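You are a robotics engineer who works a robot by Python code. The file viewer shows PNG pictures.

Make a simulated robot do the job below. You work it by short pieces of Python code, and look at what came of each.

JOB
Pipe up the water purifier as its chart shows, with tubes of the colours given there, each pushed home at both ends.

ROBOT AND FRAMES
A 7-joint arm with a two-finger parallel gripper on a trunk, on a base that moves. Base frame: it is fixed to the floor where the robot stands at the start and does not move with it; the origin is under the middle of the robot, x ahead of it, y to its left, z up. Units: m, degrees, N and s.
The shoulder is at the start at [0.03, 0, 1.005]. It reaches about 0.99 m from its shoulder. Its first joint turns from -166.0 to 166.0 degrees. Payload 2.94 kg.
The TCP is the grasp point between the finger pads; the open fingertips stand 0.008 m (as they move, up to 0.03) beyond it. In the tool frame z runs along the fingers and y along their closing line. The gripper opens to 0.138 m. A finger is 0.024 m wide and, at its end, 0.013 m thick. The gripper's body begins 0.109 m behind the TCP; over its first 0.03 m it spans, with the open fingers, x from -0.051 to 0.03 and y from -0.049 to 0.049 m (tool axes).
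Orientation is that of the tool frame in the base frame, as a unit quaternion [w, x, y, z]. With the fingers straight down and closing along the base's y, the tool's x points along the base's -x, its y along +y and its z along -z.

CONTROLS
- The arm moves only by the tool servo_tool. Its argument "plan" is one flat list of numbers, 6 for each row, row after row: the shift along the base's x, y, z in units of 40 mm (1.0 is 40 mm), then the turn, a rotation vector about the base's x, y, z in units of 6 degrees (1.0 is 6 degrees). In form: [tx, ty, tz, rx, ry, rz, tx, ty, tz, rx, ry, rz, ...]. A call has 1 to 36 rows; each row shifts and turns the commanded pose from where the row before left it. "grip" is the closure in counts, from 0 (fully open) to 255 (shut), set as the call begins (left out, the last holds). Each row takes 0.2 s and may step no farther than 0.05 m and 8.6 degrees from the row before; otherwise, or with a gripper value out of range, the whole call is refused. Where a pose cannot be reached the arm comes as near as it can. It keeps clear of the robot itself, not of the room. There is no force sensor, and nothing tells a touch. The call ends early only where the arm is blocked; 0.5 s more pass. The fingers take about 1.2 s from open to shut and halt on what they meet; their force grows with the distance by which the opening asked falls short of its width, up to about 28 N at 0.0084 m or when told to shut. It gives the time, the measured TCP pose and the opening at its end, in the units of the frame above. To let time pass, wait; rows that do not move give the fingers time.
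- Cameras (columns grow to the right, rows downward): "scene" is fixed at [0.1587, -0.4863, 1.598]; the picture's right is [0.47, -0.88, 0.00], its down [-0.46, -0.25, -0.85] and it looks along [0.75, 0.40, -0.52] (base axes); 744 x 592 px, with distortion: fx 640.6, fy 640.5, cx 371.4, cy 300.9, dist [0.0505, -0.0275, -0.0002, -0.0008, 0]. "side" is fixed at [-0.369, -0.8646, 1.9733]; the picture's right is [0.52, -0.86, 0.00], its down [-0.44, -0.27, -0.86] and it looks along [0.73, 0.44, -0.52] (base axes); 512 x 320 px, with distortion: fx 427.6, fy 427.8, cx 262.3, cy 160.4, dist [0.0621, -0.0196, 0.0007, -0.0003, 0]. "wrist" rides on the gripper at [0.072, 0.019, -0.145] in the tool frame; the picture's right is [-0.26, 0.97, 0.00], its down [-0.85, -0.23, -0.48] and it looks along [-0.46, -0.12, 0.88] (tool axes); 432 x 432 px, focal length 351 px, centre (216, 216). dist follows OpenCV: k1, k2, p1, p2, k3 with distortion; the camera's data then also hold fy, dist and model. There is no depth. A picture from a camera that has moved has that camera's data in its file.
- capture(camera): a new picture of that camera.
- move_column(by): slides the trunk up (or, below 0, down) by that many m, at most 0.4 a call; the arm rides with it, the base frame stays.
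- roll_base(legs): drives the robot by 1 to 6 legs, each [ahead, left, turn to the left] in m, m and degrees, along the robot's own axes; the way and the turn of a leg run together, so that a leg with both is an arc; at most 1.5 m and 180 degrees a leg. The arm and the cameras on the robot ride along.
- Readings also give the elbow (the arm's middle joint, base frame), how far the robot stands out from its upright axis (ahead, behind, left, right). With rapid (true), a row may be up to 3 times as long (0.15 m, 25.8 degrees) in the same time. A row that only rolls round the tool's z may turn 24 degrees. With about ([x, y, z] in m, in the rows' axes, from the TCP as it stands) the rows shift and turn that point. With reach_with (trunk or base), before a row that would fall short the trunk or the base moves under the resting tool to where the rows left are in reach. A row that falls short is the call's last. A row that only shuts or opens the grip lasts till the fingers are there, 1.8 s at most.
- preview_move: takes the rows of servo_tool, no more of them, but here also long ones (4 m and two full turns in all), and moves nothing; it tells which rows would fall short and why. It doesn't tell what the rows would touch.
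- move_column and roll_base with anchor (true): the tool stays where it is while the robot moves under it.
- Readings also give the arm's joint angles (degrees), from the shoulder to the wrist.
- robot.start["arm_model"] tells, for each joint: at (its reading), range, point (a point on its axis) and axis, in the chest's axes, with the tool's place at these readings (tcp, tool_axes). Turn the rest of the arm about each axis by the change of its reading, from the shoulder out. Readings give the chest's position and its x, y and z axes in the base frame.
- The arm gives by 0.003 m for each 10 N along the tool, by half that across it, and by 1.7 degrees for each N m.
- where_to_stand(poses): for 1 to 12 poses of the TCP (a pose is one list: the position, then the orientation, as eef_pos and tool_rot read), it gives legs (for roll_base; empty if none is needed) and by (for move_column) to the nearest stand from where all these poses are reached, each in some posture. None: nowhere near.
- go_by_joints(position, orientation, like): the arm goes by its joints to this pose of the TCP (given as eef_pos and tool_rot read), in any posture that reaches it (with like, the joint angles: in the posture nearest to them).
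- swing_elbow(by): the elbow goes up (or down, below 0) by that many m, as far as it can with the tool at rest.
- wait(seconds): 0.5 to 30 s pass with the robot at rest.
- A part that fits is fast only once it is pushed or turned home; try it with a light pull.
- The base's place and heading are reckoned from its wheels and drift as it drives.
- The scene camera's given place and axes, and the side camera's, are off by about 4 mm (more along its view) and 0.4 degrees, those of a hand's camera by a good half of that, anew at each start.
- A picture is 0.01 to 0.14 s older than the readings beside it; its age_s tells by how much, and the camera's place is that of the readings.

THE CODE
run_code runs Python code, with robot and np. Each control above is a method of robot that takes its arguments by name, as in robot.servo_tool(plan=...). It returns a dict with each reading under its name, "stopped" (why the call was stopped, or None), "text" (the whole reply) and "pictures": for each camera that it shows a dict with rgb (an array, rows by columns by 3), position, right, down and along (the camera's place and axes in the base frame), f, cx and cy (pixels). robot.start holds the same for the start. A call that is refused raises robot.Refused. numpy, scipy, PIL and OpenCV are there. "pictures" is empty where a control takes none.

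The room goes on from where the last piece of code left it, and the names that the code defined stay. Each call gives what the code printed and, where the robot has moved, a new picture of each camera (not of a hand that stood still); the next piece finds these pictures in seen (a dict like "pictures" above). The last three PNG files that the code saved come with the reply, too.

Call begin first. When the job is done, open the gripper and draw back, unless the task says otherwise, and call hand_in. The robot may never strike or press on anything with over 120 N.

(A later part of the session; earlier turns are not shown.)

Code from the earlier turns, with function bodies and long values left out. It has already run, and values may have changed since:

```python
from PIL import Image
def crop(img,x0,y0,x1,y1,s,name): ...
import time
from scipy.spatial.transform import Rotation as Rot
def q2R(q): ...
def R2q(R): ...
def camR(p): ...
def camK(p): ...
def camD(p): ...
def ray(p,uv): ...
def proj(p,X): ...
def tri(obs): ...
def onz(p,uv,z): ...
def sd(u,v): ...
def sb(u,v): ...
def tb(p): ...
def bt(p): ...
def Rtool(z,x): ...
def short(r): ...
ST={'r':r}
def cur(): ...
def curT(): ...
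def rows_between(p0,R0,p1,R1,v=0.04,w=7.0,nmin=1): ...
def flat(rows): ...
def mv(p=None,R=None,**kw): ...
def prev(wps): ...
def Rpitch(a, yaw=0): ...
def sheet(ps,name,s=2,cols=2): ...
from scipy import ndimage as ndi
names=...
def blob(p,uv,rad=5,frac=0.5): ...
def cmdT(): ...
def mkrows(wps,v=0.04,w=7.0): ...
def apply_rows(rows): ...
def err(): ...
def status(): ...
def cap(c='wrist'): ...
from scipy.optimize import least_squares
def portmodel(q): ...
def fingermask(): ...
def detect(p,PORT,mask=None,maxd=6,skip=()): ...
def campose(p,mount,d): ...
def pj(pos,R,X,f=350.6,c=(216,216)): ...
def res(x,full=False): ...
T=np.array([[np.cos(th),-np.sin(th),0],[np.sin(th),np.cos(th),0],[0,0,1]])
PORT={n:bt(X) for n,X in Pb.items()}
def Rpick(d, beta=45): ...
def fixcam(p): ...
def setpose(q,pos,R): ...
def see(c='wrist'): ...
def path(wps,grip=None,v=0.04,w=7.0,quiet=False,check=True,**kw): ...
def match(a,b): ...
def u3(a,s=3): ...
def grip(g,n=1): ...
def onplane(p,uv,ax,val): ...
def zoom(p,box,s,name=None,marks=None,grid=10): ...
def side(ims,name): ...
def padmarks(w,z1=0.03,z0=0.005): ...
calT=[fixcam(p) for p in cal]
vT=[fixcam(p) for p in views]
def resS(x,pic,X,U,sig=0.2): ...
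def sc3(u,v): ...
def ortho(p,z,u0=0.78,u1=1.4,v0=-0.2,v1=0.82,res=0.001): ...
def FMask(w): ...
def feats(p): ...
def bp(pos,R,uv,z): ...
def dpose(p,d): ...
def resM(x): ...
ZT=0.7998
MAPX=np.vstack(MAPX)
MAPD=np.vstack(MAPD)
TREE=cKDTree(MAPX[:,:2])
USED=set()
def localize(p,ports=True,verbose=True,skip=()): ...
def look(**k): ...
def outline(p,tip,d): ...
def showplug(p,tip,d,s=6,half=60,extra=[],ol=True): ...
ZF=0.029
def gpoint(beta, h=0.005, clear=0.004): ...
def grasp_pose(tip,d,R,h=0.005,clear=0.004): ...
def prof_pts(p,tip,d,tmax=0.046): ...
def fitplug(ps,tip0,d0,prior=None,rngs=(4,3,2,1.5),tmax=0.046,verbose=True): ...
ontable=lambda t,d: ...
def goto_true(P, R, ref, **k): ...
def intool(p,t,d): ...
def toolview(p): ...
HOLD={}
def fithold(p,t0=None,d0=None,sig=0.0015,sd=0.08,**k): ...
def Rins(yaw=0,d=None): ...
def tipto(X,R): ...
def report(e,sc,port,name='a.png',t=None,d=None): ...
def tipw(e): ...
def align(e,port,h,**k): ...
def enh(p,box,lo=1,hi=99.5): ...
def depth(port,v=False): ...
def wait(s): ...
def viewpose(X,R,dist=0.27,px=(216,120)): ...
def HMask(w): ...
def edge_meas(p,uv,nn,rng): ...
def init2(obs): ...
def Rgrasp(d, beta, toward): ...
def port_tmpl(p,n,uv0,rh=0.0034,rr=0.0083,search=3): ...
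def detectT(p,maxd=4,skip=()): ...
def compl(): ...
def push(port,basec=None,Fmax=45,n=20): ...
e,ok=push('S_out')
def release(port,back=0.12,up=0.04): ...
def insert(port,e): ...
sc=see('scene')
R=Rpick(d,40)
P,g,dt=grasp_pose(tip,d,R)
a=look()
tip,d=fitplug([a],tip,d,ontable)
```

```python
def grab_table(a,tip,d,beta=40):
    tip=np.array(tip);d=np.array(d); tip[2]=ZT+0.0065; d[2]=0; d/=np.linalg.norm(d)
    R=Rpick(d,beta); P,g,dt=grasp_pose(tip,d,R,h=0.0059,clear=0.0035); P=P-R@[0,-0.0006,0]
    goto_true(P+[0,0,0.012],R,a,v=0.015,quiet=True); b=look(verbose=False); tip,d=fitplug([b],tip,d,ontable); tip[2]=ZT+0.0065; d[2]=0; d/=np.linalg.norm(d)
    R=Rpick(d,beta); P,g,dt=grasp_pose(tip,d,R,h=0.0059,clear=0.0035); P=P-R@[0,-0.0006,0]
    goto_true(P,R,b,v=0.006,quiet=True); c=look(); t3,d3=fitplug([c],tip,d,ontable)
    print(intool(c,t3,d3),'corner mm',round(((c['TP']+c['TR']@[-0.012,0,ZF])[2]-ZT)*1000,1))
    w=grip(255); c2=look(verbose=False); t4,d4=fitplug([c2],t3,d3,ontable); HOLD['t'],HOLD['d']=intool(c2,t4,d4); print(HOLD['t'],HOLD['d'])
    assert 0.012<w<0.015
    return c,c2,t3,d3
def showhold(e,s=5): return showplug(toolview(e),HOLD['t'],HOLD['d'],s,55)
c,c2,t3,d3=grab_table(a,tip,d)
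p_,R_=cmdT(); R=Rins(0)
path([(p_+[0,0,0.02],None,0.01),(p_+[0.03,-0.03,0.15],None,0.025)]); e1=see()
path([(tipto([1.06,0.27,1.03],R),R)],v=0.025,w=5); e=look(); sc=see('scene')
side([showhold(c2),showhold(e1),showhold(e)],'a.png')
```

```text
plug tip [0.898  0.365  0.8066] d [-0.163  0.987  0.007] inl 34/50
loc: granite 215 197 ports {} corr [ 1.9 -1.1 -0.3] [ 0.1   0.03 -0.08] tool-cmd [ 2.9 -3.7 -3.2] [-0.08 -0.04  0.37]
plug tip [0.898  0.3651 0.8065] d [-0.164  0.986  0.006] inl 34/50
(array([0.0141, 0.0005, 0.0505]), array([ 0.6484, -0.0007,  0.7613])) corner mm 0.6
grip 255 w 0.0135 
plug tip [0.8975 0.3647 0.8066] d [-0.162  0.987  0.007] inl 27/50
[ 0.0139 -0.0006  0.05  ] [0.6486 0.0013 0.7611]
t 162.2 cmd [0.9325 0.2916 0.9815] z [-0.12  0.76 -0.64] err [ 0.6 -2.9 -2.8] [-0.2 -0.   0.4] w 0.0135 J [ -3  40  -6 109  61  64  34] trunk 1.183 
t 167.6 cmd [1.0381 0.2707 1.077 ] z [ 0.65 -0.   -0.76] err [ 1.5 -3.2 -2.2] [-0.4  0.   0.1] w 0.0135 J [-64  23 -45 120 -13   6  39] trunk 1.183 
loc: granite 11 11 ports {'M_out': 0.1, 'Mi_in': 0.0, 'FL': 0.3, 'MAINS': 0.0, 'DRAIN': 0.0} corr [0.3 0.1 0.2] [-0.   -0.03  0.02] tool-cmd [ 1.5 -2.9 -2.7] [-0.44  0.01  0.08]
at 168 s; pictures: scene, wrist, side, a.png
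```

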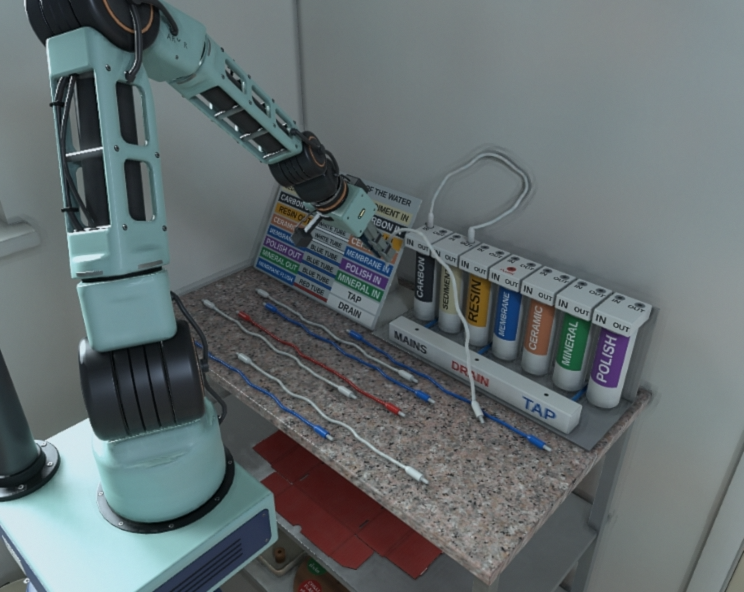

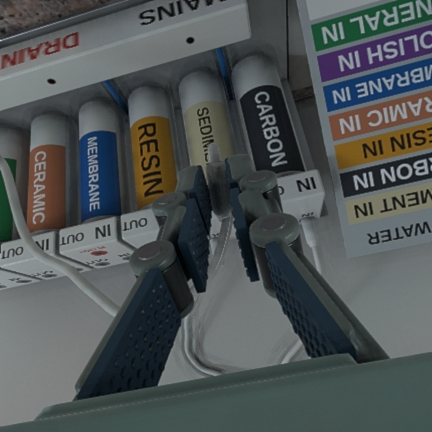

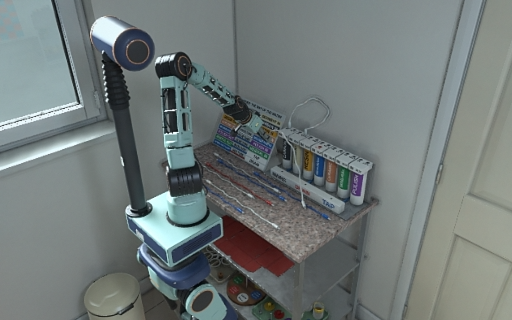

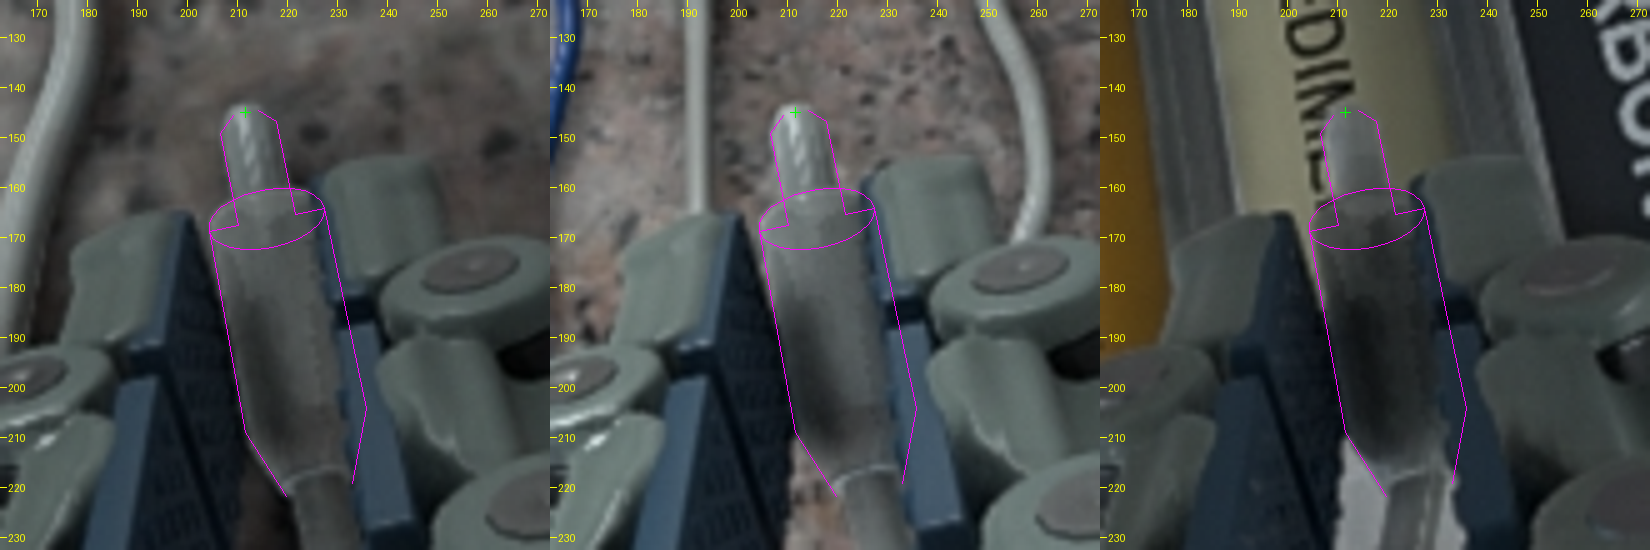

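```python
def hover(port,e,yaw=0,via=None):
    PT=PORT[port]; R=Rins(yaw); via=[-0.08,-0.01,0.018] if via is None else via
    path([(tipto(PT+via,R)-e['off'],R,0.015),(tipto(PT+[0,0,0.012],R)-e['off'],R,0.012)])
    e=look(); sc=see('scene'); report(e,sc,port); return e,sc
e,sc=hover('C_out',e)
zoom(sc,(340,130,600,430),3,'b.png',grid=20)
```

```text
t 176.0 cmd [1.2463 0.3017 1.0767] z [ 0.65 -0.   -0.76] err [ 1.  -3.3 -3.3] [-0.1 -0.1  0.6] w 0.0135 J [-29  46 -16  73  -5  24  25] trunk 1.183 
loc: granite 0 0 ports {'C_out': 0.0, 'S_in': 0.0, 'R_in': 0.0} corr [ 0.1 -0.6 -0.2] [ 0.    0.01 -0.03] tool-cmd [ 1.  -3.6 -3.1] [-0.07 -0.14  0.44]
tip-port mm [-0.3 -0.6 11.7] d [ 0.002 -0.001 -1.   ]
at 177 s; pictures: scene, wrist, side, a.png, b.png
```

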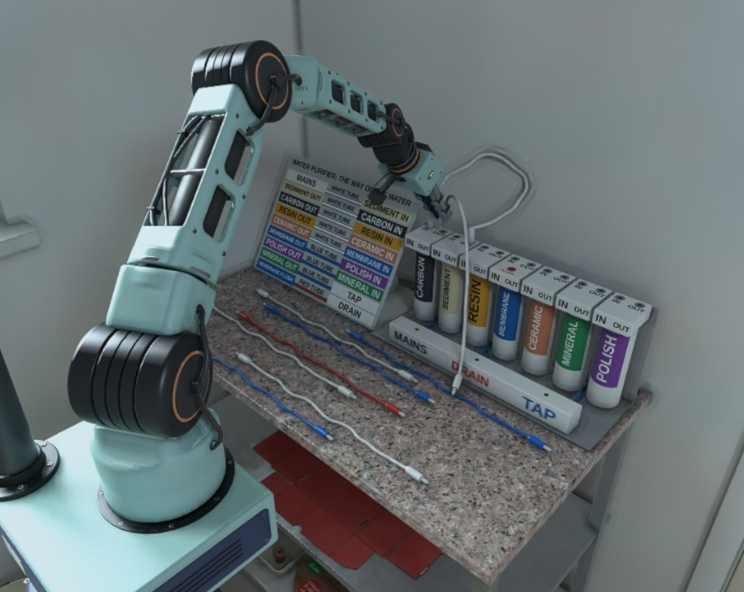

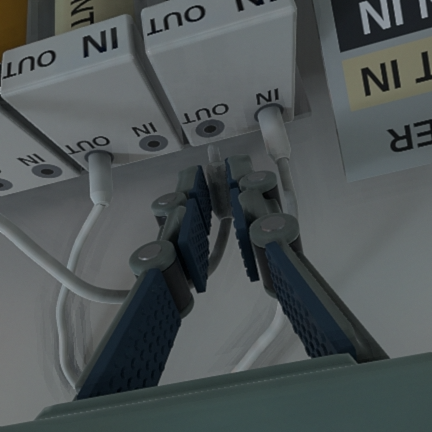

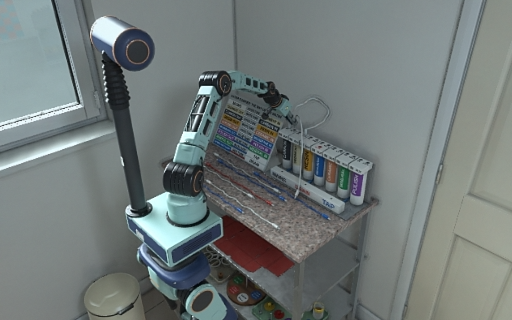

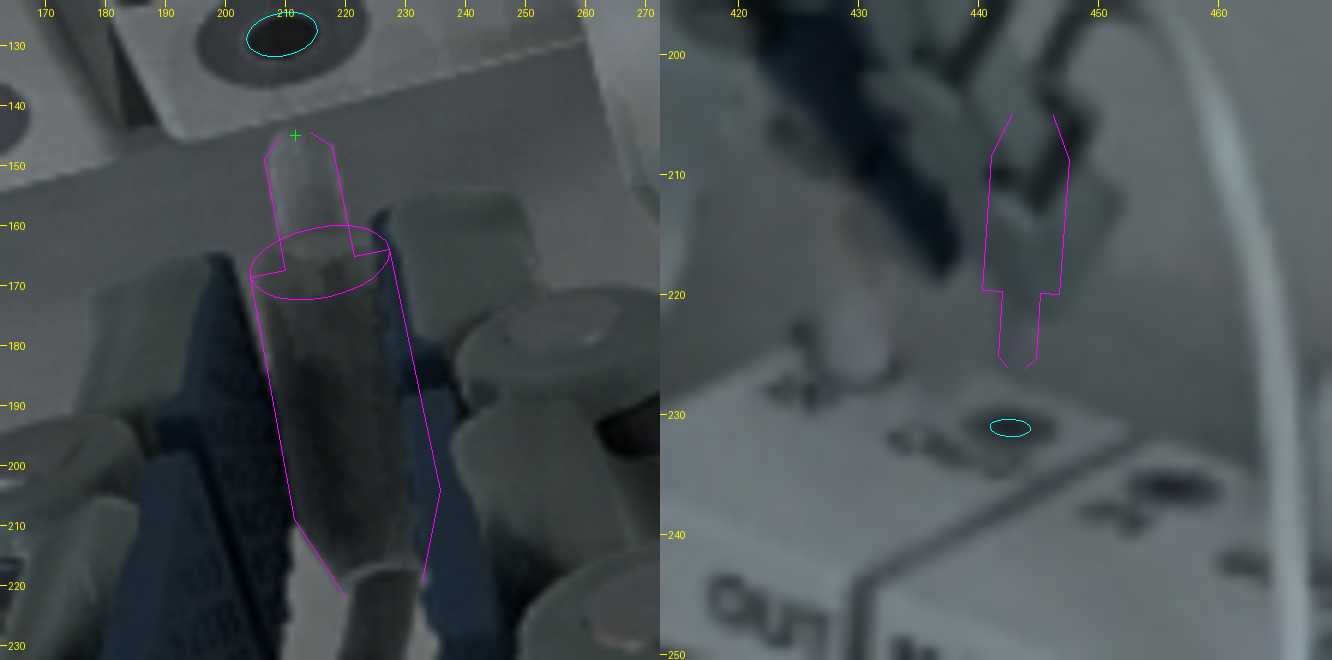

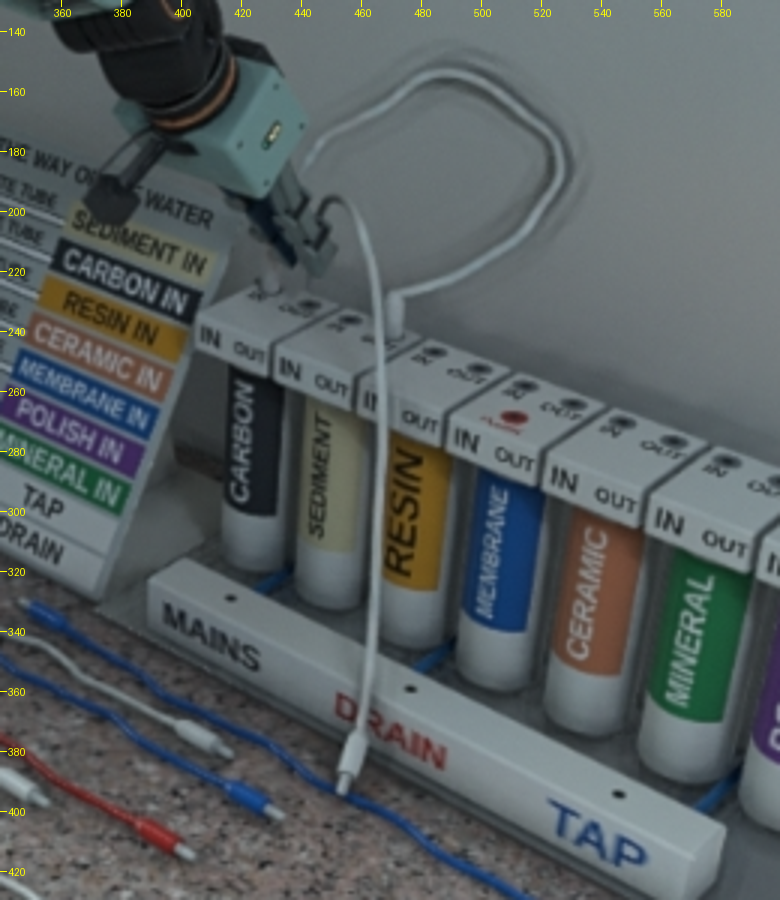

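```python
e,ok=insert('C_out',e); print(ok)
```

```text
hover [0.9 0.4 2.9] ports 2
hover [ 0.  -0.6  1.7]
 2.6(-0.0,-0.1) F4; 4.2(-0.1,-0.0) F9; 7.2(-0.1,-0.0) F9; 8.0(-0.3,0.0) F18; 9.0(0.1,-0.1) F26; 9.5(-0.1,-0.0) F30; 10.0(0.1,-0.1) F34; 10.2(-0.0,-0.0) F39; 14.0(-0.2,0.1) F30; 14.1(-0.1,0.1) F35;
pull test: depth 14.1 -> 14.2, F~-8
True
at 194 s; pictures: scene, wrist, side, a.png
```

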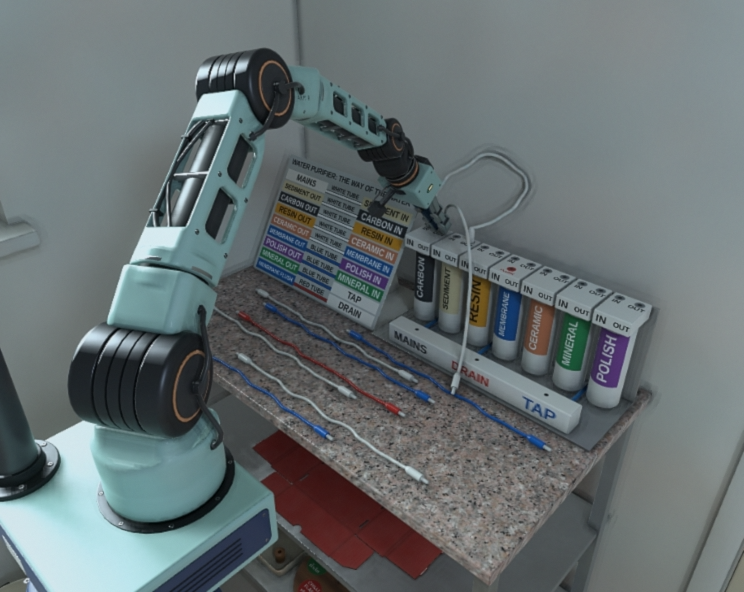

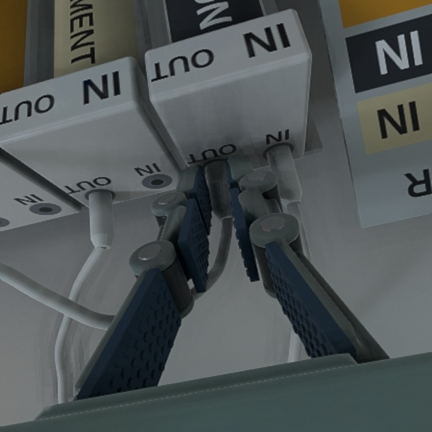

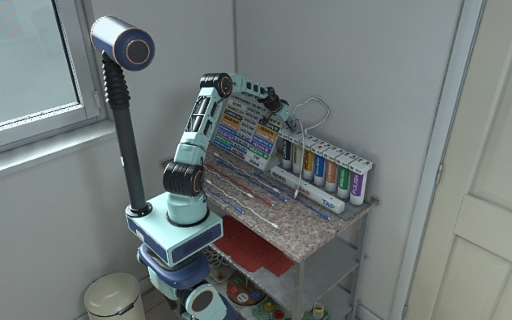

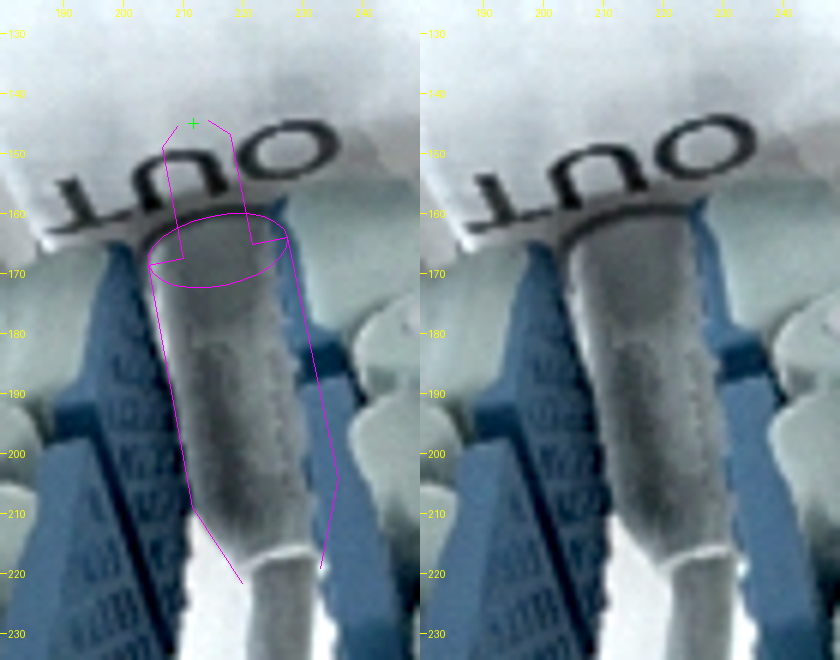

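```python
release('C_out')
U_=set(USED); USED.clear()
refs=[localize(p,verbose=False) for p in calT+vT]
USED.update(U_)
def sample(p,X):
    sh=X.shape[:-1]; uv=pj(p['position'],camR(p).T,X.reshape(-1,3),c=(215.5,215.5))
    if 'gs' not in p: p['gs']=ndi.spline_filter(p['rgb'].astype(float).mean(2),3)
    v=ndi.map_coordinates(p['gs'],[uv[:,1],uv[:,0]],order=3,prefilter=False,mode='nearest')
    iu=np.clip(np.round(uv).astype(int),0,431); ok=(uv.min(1)>1)&(uv.max(1)<430)&(FMask(p['w'])[iu[:,1],iu[:,0]]==0)
    return v.reshape(sh),ok.reshape(sh)
HC=[0.5*(PORT[names[2*i]]+PORT[names[2*i+1]]) for i in range(7)]
RES=0.00025
def gridF(c,U): 
    zz,vv=np.meshgrid(np.arange(-0.002,-0.03,-RES),np.arange(0.032,-0.032,-RES),indexing='ij'); return np.stack([np.full_like(zz,U),c[1]+vv,c[2]+zz],-1)
def gridT(c):
    uu,vv=np.meshgrid(np.arange(0.012,-0.03,-RES),np.arange(0.032,-0.032,-RES),indexing='ij'); return np.stack([c[0]+uu,c[1]+vv,np.full_like(uu,c[2])],-1)
def stack(gf):
    o=[]
    for p in refs:
        for c in HC:
            v,ok=sample(p,gf(c))
            if ok.all(): o.append((v-np.median(v))/np.median(v))
    return np.array(o)
for U in (1.2035,1.204,1.2045,1.205,1.2055,1.206):
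    s=stack(lambda c:gridF(c,U))[:,8:80]; print(U,len(s),s.mean(0).std().round(4))
sT=stack(gridT); sF=stack(lambda c:gridF(c,1.2047))
Image.fromarray(np.clip(np.vstack([sT.mean(0),sF.mean(0)])*200+200,0,255).astype(np.uint8)).resize((768,840)).save('a.png')
```

```text
grip 216 w 0.0212 
t 197.2 cmd [1.1257 0.3027 1.0912] z [ 0.65 -0.   -0.76] err [ 0.6 -4.8 -3.1] [-0.2 -0.   0.4] w 0.0212 J [-46  30 -28 101  -9  14  33] trunk 1.184 
Traceback (most recent call last):
  File "code47", line 4, in <module>
    refs=[localize(p,verbose=False) for p in calT+vT]
          ~~~~~~~~^^^^^^^^^^^^^^^^^
  File "code19", line 30, in localize
    p['off']=p['TP']-T.T@p['cp']; p['offR']=Rot.from_matrix(p['TR']@(T.T@p['cR']).T).as_rotvec(degrees=True)
                         ~^^^^^^
KeyError: 'cp'
at 197 s; pictures: scene, wrist, side
```

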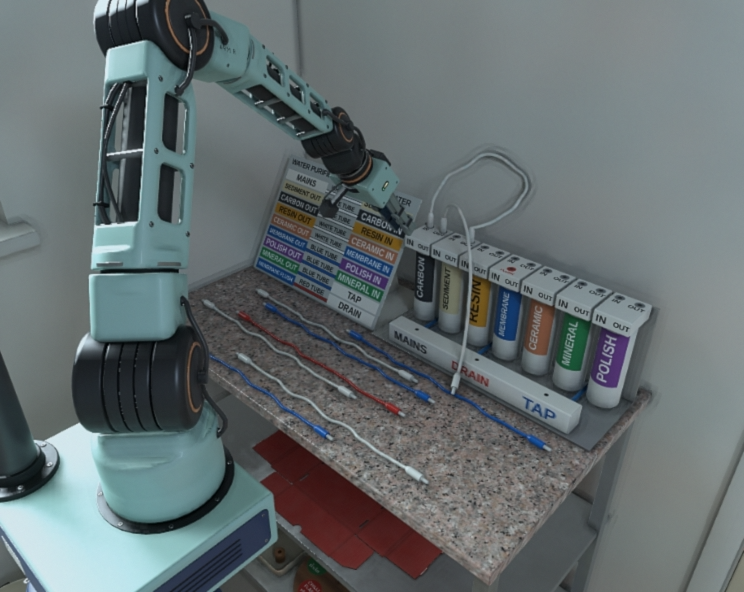

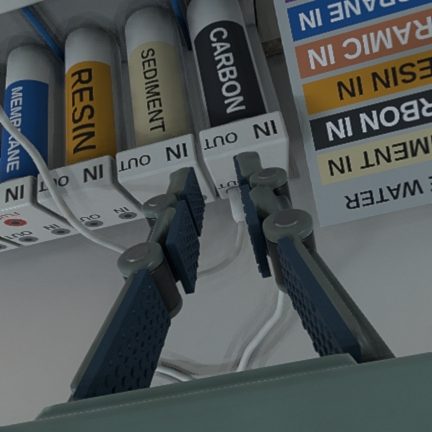

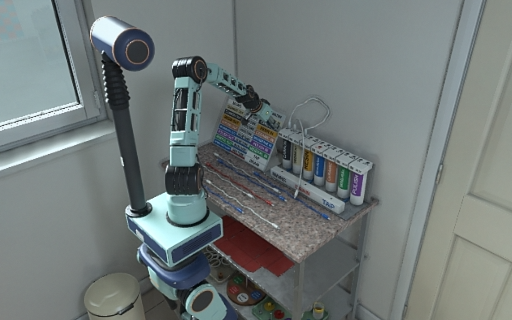

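```python
for p in vT: p['cp'],p['cR']=p['tp'],p['tR']
refs=[localize(p,verbose=False) for p in calT+vT]
USED.update(U_); print(USED)
def sample(p,X):
    sh=X.shape[:-1]; uv=pj(p['position'],camR(p).T,X.reshape(-1,3),c=(215.5,215.5))
    if 'gs' not in p: p['gs']=ndi.spline_filter(p['rgb'].astype(float).mean(2),3)
    v=ndi.map_coordinates(p['gs'],[uv[:,1],uv[:,0]],order=3,prefilter=False,mode='nearest')
    iu=np.clip(np.round(uv).astype(int),0,431); ok=(uv.min(1)>1)&(uv.max(1)<430)&(FMask(p['w'])[iu[:,1],iu[:,0]]==0)
    return v.reshape(sh),ok.reshape(sh)
HC=[0.5*(PORT[names[2*i]]+PORT[names[2*i+1]]) for i in range(7)]
RES=0.00025
def gridF(c,U): 
    zz,vv=np.meshgrid(np.arange(-0.002,-0.03,-RES),np.arange(0.032,-0.032,-RES),indexing='ij'); return np.stack([np.full_like(zz,U),c[1]+vv,c[2]+zz],-1)
def gridT(c):
    uu,vv=np.meshgrid(np.arange(0.012,-0.03,-RES),np.arange(0.032,-0.032,-RES),indexing='ij'); return np.stack([c[0]+uu,c[1]+vv,np.full_like(uu,c[2])],-1)
def stack(gf,ps=None):
    o=[]
    for p in ps or refs:
        for c in HC:
            v,ok=sample(p,gf(c))
            if ok.all(): o.append((v-np.median(v))/np.median(v))
    return np.array(o)
for U in (1.203,1.2035,1.204,1.2045,1.205,1.2055,1.206):
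    s=stack(lambda c:gridF(c,U))[:,8:80]; print(U,len(s),s.mean(0).std().round(4))
sT=stack(gridT); sF=stack(lambda c:gridF(c,1.2047))
Image.fromarray(np.clip(np.vstack([sT.mean(0),sF.mean(0)])*200+200,0,255).astype(np.uint8)).resize((768,840)).save('a.png')
```

```text
{'C_in', 'S_out', 'C_out'}
1.203 47 0.154
1.2035 47 0.1625
1.204 47 0.1784
1.2045 47 0.1972
1.205 47 0.2149
1.2055 47 0.2261
1.206 46 0.225
at 197 s; pictures: a.png
```

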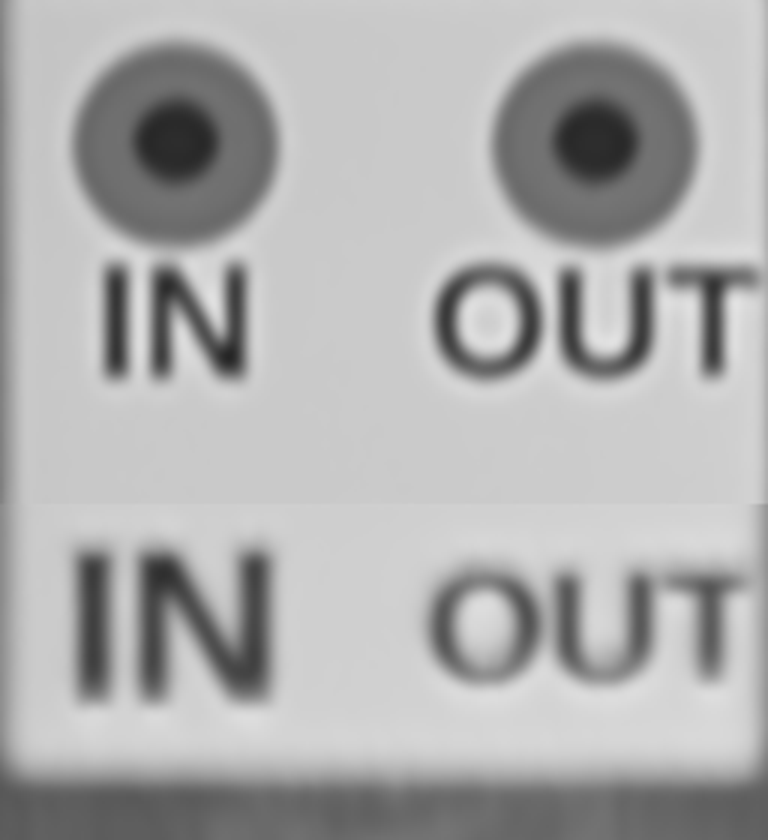

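```python
UF=1.2057
tT=sT.mean(0); tF=stack(lambda c:gridF(c,UF),[refs[i] for i in (6,7,8,9,12,13)]).mean(0)
PATCH=[]
for i,c in enumerate(HC):
    gT,gF=gridT(c),gridF(c,UF)
    for nm,g_,t_,r0,r1,c0,c1 in [('tI',gT,tT,85,134,26,92),('tO',gT,tT,85,134,138,248),('fI',gF,tF,8,76,17,100),('fO',gF,tF,12,72,135,248)]:
        PATCH.append((nm+str(i),g_[r0:r1:2,c0:c1:2].reshape(-1,3),t_[r0:r1:2,c0:c1:2].ravel(),np.array([0,0,1.]) if nm[0]=='t' else np.array([-1.,0,0])))
def detect_patches(p,search=3):
    out=[]; R=camR(p).T; mask=FMask(p['w'])
    if 'gs' not in p: p['gs']=ndi.spline_filter(p['rgb'].astype(float).mean(2),3)
    for nm,X,t,nrm in PATCH:
        c=X.mean(0); v=p['position']-c
        if (v@nrm)/np.linalg.norm(v)<0.25 or -v@p['along']<0.05 or np.linalg.norm(v)>0.36: continue
        uv=pj(p['position'],R,X,c=(215.5,215.5))
        if uv.min()<4 or uv.max()>427: continue
        iu=np.round(uv).astype(int)
        if mask[iu[:,1],iu[:,0]].mean()>0.05: continue
        tn=(t-t.mean())/t.std()
        def rs(x,order=3):
            w=ndi.map_coordinates(p['gs'],[uv[:,1]+x[1],uv[:,0]+x[0]],order=order,prefilter=False,mode='nearest'); return (w-w.mean())/max(w.std(),1e-3)-tn
        best=min(((rs((a,b),1)**2).mean(),a,b) for a in range(-search,search+1,1) for b in range(-search,search+1,1))
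        so=least_squares(lambda x:rs(x-10),np.array(best[1:],float)+10,diff_step=1e-3); ncc=1-(so.fun**2).mean()/2
        if ncc>0.9: out.append((nm,c,pj(p['position'],R,c,c=(215.5,215.5))+so.x-10))
    return out
def localize(p,ports=True,verbose=True,skip=()):
    uv,ds,X=feats(p); A=[];B=[]
    for a,d,x in zip(uv,ds,X):
        idx=TREE.query_ball_point(x[:2],0.004)
        if not idx: continue
        dd=np.linalg.norm(MAPD[idx]-d,axis=1); k=dd.argmin()
        if dd[k]<220: A.append(a);B.append(MAPX[idx[k]])
    ng=len(A); sg=[0.6]*ng; dp=detectT(p,5,skip=set(skip)|USED) if ports else {}
    for n,u in dp.items(): A.append(u);B.append(PORT[n]);sg.append(0.1)
    pt=detect_patches(p,4) if ports else []
    for n,c,u in pt: A.append(u);B.append(c);sg.append(0.15)
    x=np.zeros(6); e=np.zeros(0)
    if len(A):
        A=np.array(A);B=np.array(B);sg=np.array(sg)[:,None]
        for loss in ('soft_l1','cauchy'):
            f=lambda x:np.r_[((pj(*dpose(p,x),B,c=(215.5,215.5))-A)/sg).ravel(),x[:3]/0.0008,x[3:]/0.12]
            x=least_squares(f,x,loss=loss,x_scale=[.001]*3+[.2]*3).x
        e=np.linalg.norm(pj(*dpose(p,x),B,c=(215.5,215.5))-A,axis=1)
    setpose(p,*dpose(p,x)); p['ports']={n:round(float(e[ng+i]),1) for i,n in enumerate(list(dp)+[a[0] for a in pt])}
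    p['off']=p['TP']-T.T@p['cp']; p['offR']=Rot.from_matrix(p['TR']@(T.T@p['cR']).T).as_rotvec(degrees=True)
    if verbose: print('loc: granite',ng,(e[:ng]<1).sum(),'marks',len(p['ports']),'maxres',max(p['ports'].values(),default=0),'corr',(x[:3]*1000).round(1),x[3:].round(2),'tool-cmd',(p['off']*1000).round(1),p['offR'].round(2))
    return p
t0=time.time(); e=localize(e,skip=['C_out']); print(e['ports'],time.time()-t0)
sc=see('scene'); ft=onz(sc,(453,394),ZT+0.003); print(ft)
R=Rpitch(15,0); Pv=viewpose(ft+[0,0,0.02],R,0.28,(205,110))
path([([1.02,0.22,1.05],Rpitch(30,0)),(Pv,R)])
a=look(); sc=see('scene'); c_=proj(sc,ft)
side([zoom(a,(130,40,290,200),5),zoom(sc,(c_[0]-25,c_[1]-42,c_[0]+35,c_[1]+18),12)],'a.png')
```

```text
loc: granite 0 0 marks 7 maxres 0.3 corr [ 0.3 -0.3  0.4] [0.05 0.12 0.01] tool-cmd [ 2.1 -3.7 -5.5] [-0.21  0.21  0.26]
{'R_in': 0.3, 'fI0': 0.0, 'fO0': 0.1, 'tI1': 0.1, 'tO1': 0.1, 'fI1': 0.2, 'tI2': 0.0} 0.6210122108459473
[1.0781 0.1081 0.8028]
t 199.3 cmd [1.0629 0.1134 0.9514] z [ 0.26 -0.   -0.97] err [ 1.2 -6.  -5.5] [ 0.1 -0.1  0.2] w 0.0212 J [ -3  36  -2 104   3  25  -2] trunk 1.184 
loc: granite 569 536 marks 3 maxres 0.3 corr [-0.4  0.2  1.1] [-0.02  0.04  0.05] tool-cmd [ 0.4 -5.7 -4.2] [ 0.1  -0.04  0.22]
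at 199 s; pictures: scene, wrist, side, a.png
```

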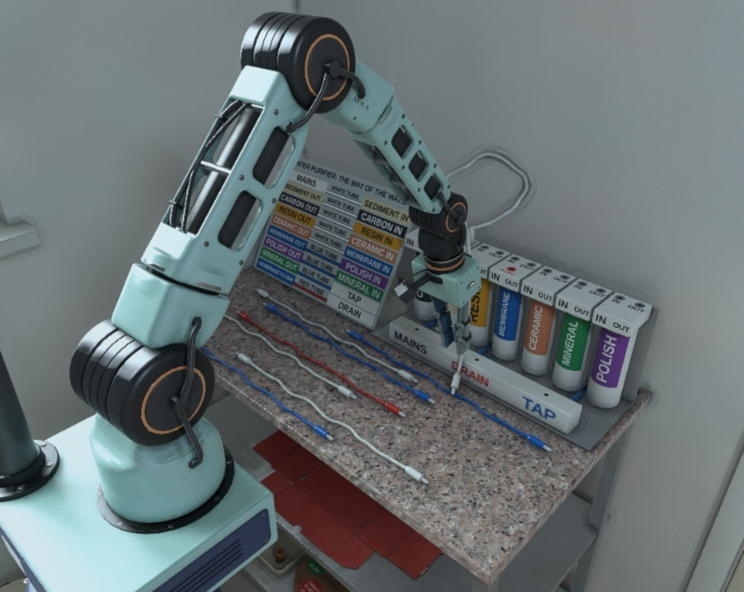

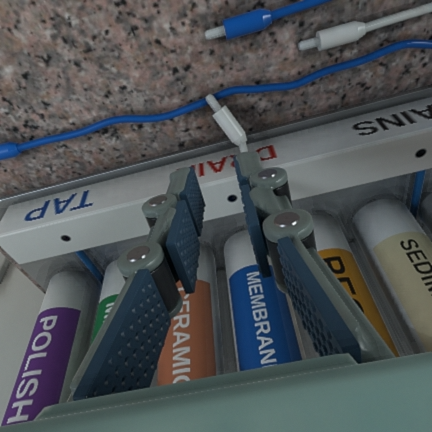

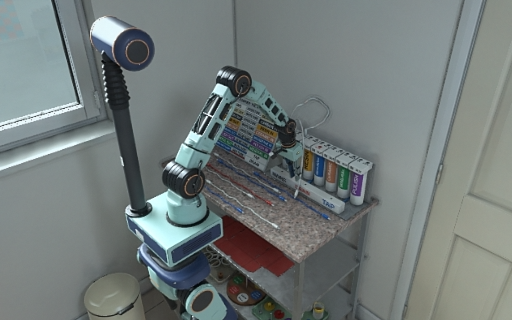

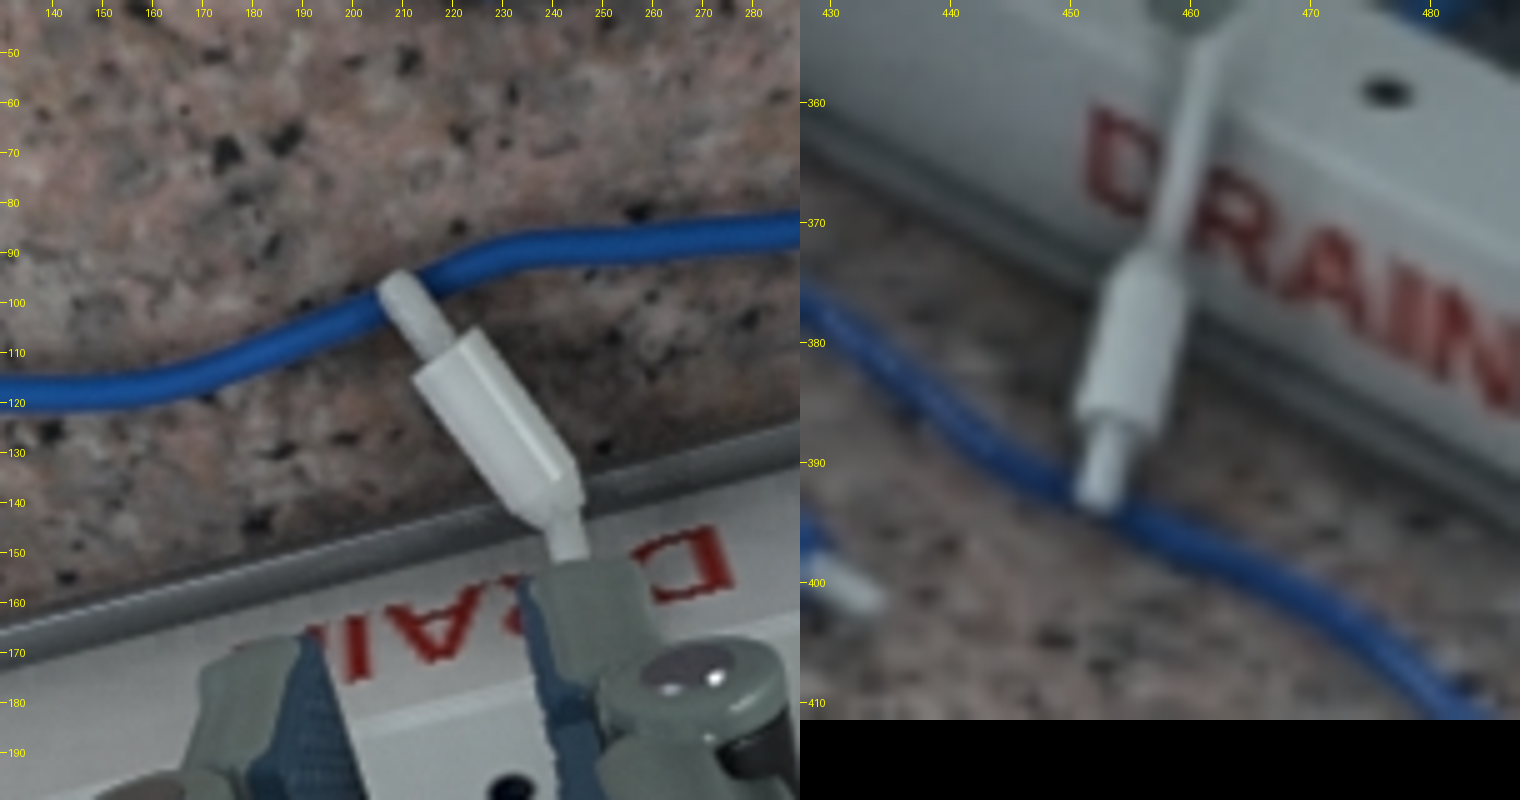

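```python
def sync(): ST['cmd']=cur()
tip,d=init2([(a,(208,96),(242,142)),(sc,(452,393),(457,373))])
tip,d=fitplug([a,sc],tip,d)
side([showplug(a,tip,d,6,50),showplug(sc,tip,d,12,25)],'a.png')
def boxd(X,lo,hi):
    q=np.maximum(np.array(lo)-X,X-np.array(hi)); return np.linalg.norm(np.maximum(q,0),axis=-1)+np.minimum(q.max(-1),0)
OBST={'table':([0.8,-0.163,0.7],[1.36,0.8,ZT]),'plate':([1.115,-0.15,0.7],[1.30,0.36,ZT+0.003]),'bar':([1.1235,-0.101,0.8],[1.164,0.313,0.85]),
 'heads':([1.2057,-0.134,0.988],[1.284,0.346,1.015]),'carts':([1.215,-0.13,0.8],[1.29,0.345,0.99]),'wall':([1.36,-1,0],[1.5,1,2])}
def bx(x0,x1,y0,y1,z0,z1,st=0.004):
    return np.stack(np.meshgrid(*[np.linspace(a,b,max(2,int(abs(b-a)/st)+1)) for a,b in((x0,x1),(y0,y1),(z0,z1))]),-1).reshape(-1,3)
def gripper_pts(w):
    o={}
    o['finger']=np.vstack([bx(-.012,.012,s*w/2,s*(w/2+0.013),-0.005,ZF) for s in(-1,1)])
    o['knuckle']=np.vstack([bx(-.014,.014,s*(w/2+0.004),s*(w/2+0.021),-0.015,0.001) for s in(-1,1)]+[bx(-.015,.015,s*(w/2),s*(w/2+0.026),-0.055,-0.033) for s in(-1,1)]+[bx(-.013,.013,s*0.015,s*0.045,-0.11,-0.055) for s in(-1,1)])
    o['body']=np.vstack([bx(-.051,.03,-.049,.049,-0.175,-0.109,0.01),bx(-.07,-.04,-.03,.03,-0.19,-0.15,0.01),bx(-.05,.05,-.055,.055,-0.32,-0.175,0.012)])
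    o['cam']=bx(0.052,0.098,-0.005,0.042,-0.18,-0.135,0.01); return o
def clearance(P,R,w=0.022):
    out={}
    for k,X in gripper_pts(w).items():
        Xw=P+X@R.T; ds={n:boxd(Xw,*b).min() for n,b in OBST.items()}
        ds['chart']=np.maximum(np.maximum(0.365-Xw[:,1],(Xw-[1.1276,0,0.805])@[-0.864,0,0.504]),Xw[:,2]-1.065).min()
        n=min(ds,key=ds.get); out[k]=(n,round(float(ds[n])*1000,1))
    return out
for beta in (55,62):
  for tw in ([0,0,-1],[0,-0.3,-1],[0,-0.6,-1]):
    R=Rgrasp(d,beta,tw); P,g,dt=grasp_pose(tip,d,R,h=0.009,clear=0.003); print(beta,tw,R[:,2].round(2),R[:,1].round(2),clearance(P,R))
```

```text
init [1.073  0.1071 0.8089] [-0.83 -0.39 -0.39] [array([-0. ,  0.1]), array([-0.,  0.])]
plug tip [1.0725 0.1066 0.8076] d [-0.841 -0.394 -0.371] inl 90/100
55 [0, 0, -1] [-0.21 -0.1  -0.97] [-0.42  0.91  0.  ] {'finger': ('bar', -0.3), 'knuckle': ('bar', -5.0), 'body': ('heads', -7.9), 'cam': ('heads', 111.4)}
55 [0, -0.3, -1] [-0.12 -0.32 -0.94] [-0.31  0.91 -0.27] {'finger': ('bar', 5.0), 'knuckle': ('bar', 1.0), 'body': ('heads', 8.6), 'cam': ('heads', 133.0)}
55 [0, -0.6, -1] [-0.06 -0.52 -0.85] [-0.17  0.84 -0.51] {'finger': ('table', 2.3), 'knuckle': ('bar', 7.1), 'body': ('heads', 21.9), 'cam': ('bar', 118.6)}
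62 [0, 0, -1] [-0.1  -0.05 -0.99] [-0.42  0.91  0.  ] {'finger': ('bar', 2.2), 'knuckle': ('bar', -2.8), 'body': ('heads', 12.5), 'cam': ('heads', 133.6)}
62 [0, -0.3, -1] [-0.   -0.29 -0.96] [-0.31  0.91 -0.27] {'finger': ('bar', 7.3), 'knuckle': ('bar', 2.9), 'body': ('heads', 32.3), 'cam': ('bar', 145.1)}
62 [0, -0.6, -1] [ 0.06 -0.5  -0.86] [-0.17  0.84 -0.51] {'finger': ('table', 2.9), 'knuckle': ('bar', 9.4), 'body': ('heads', 45.0), 'cam': ('bar', 128.1)}
at 199 s; pictures: a.png
```

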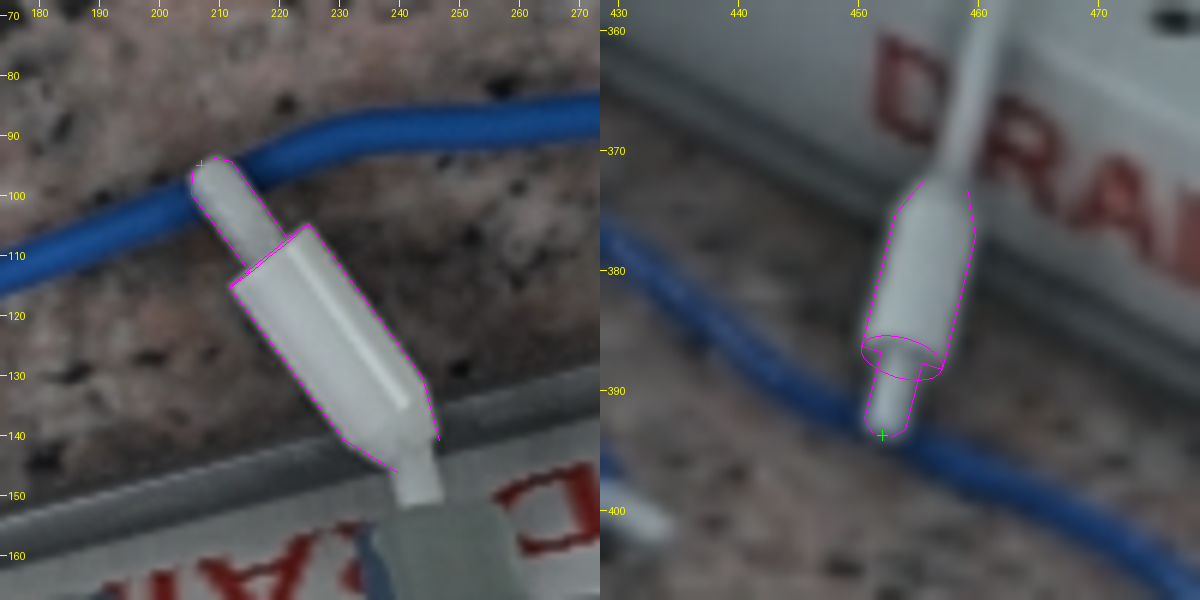

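```python
def approach(a,tip,d,beta,tw,h=0.009,clear=0.003,back=0.035,via=None):
    R=Rgrasp(d,beta,tw); P,g,dt=grasp_pose(tip,d,R,h=h,clear=clear); print(clearance(P,R))
    if via is not None: path(via,v=0.025,w=6)
    goto_true(P-back*R[:,2],R,a,v=0.02,w=5); b=look(); sc=see('scene')
    tip2,d2=fitplug([b,sc],tip,d); print('in tool',intool(b,tip2,d2),'moved mm',((tip2-tip)*1000).round(1))
    side([showplug(b,tip2,d2,6,60),showplug(sc,tip2,d2,12,25)],'a.png'); return b,tip2,d2
def close_on(b,tip,d,beta,tw,h=0.009,clear=0.003):
    R=Rgrasp(d,beta,tw); P,g,dt=grasp_pose(tip,d,R,h=h,clear=clear); P=P-R@[0,-0.0006,0]
    goto_true(P,R,b,v=0.008); c=look()
    v=tip-c['position']; v/=np.linalg.norm(v)
    t3,d3=fitplug([c],tip,d,lambda t,dd:[(t-tip)@v/0.0005,(dd-d)@v/0.02]); print(intool(c,t3,d3),'moved mm',((t3-tip)*1000).round(1))
    w=grip(255); c2=look(verbose=False); sc=see('scene'); t4,d4=fitplug([c2],t3,d3,lambda t,dd:[(t-t3)@v/0.0005,(dd-d3)@v/0.02])
    HOLD['t'],HOLD['d']=intool(c2,t4,d4); print(HOLD['t'],HOLD['d'])
    side([showplug(c,t3,d3,5),showplug(c2,t4,d4,5),showplug(sc,t4,d4,10,25)],'b.png'); return c2
gp=dict(beta=58,tw=[0,-0.4,-1])
b,tip2,d2=approach(a,tip,d,**gp)
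```

```text
{'finger': ('table', 5.4), 'knuckle': ('bar', 3.7), 'body': ('heads', 24.3), 'cam': ('bar', 135.6)}
t 201.2 cmd [1.0992 0.147  0.8788] z [-0.05 -0.38 -0.92] err [ 1.6 -5.  -4.4] [0.1 0.5 0.3] w 0.0212 J [-21  64 -13  66 -11  60   5] trunk 1.184 
loc: granite 447 403 marks 0 maxres 0 corr [0.2 0.  0.4] [-0.04  0.03 -0.05] tool-cmd [ 1.6 -4.5 -4.1] [0.01 0.5  0.24]
plug tip [1.0727 0.1067 0.8072] d [-0.836 -0.392 -0.384] inl 89/100
in tool (array([ 0.0251, -0.0005,  0.0773]), array([0.8363, 0.0075, 0.5483])) moved mm [ 0.2  0.1 -0.4]
at 201 s; pictures: scene, wrist, side, a.png
```

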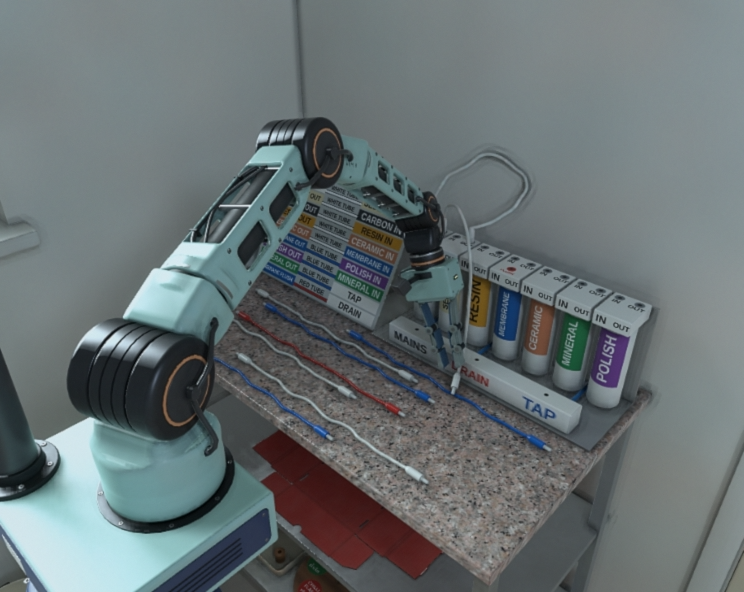

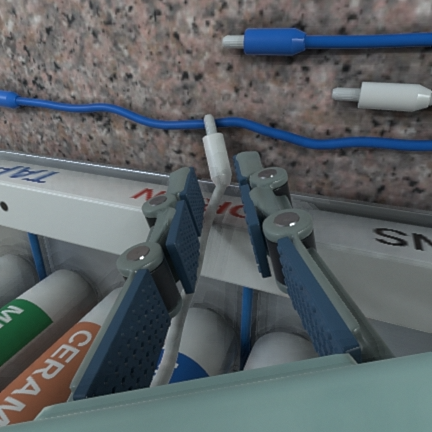

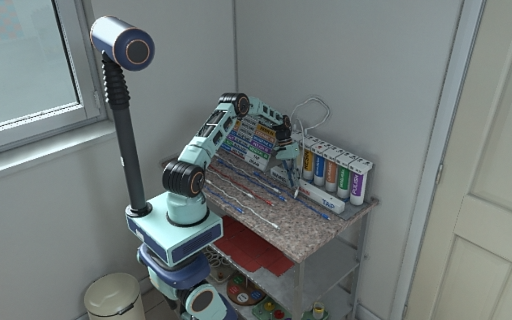

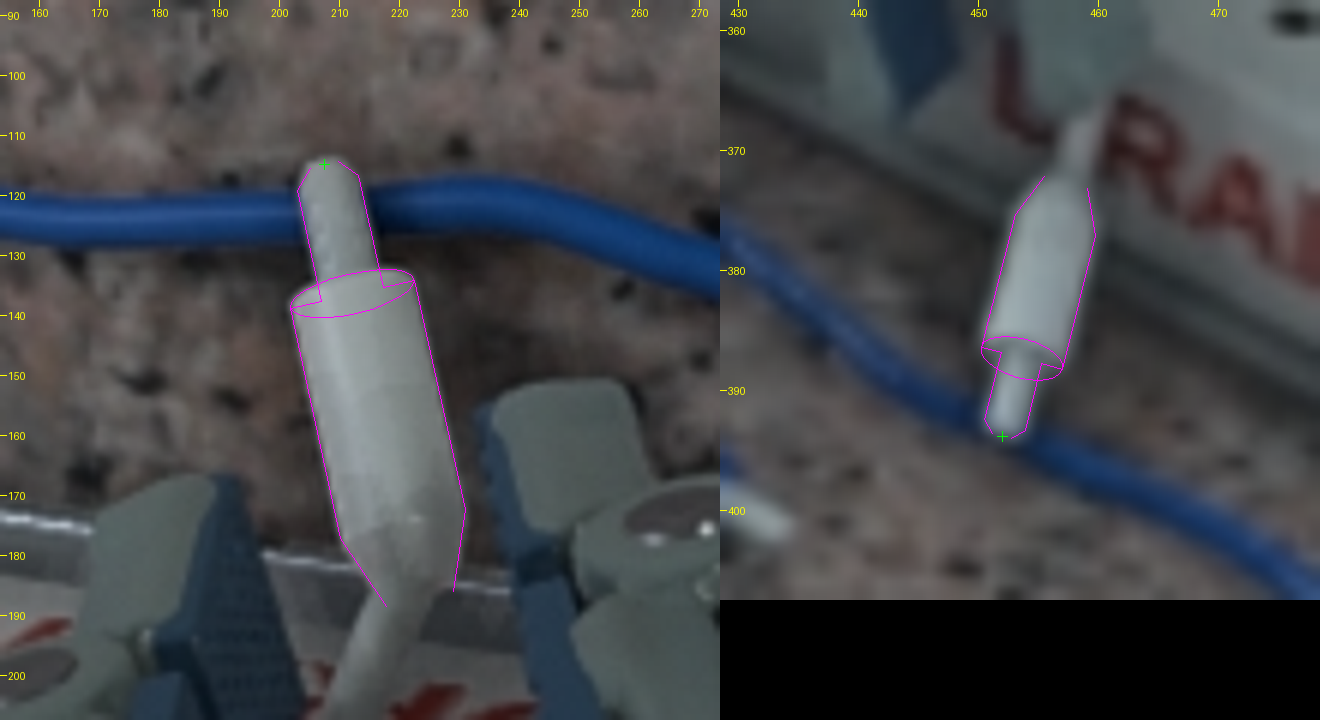

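```python
c2=close_on(b,tip2,d2,**gp)
```

```text
t 202.6 cmd [1.096  0.1329 0.8462] z [-0.02 -0.38 -0.93] err [ 1.3 -3.3 -3.7] [ 0.1 -0.1  0.3] w 0.0212 J [-20  65 -13  69 -11  54   6] trunk 1.184 
loc: granite 370 338 marks 0 maxres 0 corr [ 0.5 -0.1  0.2] [-0.01  0.02 -0.07] tool-cmd [ 2.3 -3.5 -3.8] [ 0.05 -0.05  0.25]
plug tip [1.074  0.1071 0.8072] d [-0.815 -0.473 -0.335] inl 26/50
(array([ 0.0245, -0.0012,  0.0416]), array([ 0.8564, -0.097 ,  0.5072])) moved mm [ 1.3  0.4 -0. ]
grip 255 w 0.011 
plug tip [1.0756 0.1067 0.8077] d [-0.805 -0.491 -0.333] inl 16/50
[ 0.023  -0.002   0.0411] [ 0.8514 -0.1167  0.5114]
at 203 s; pictures: scene, wrist, side, b.png
```

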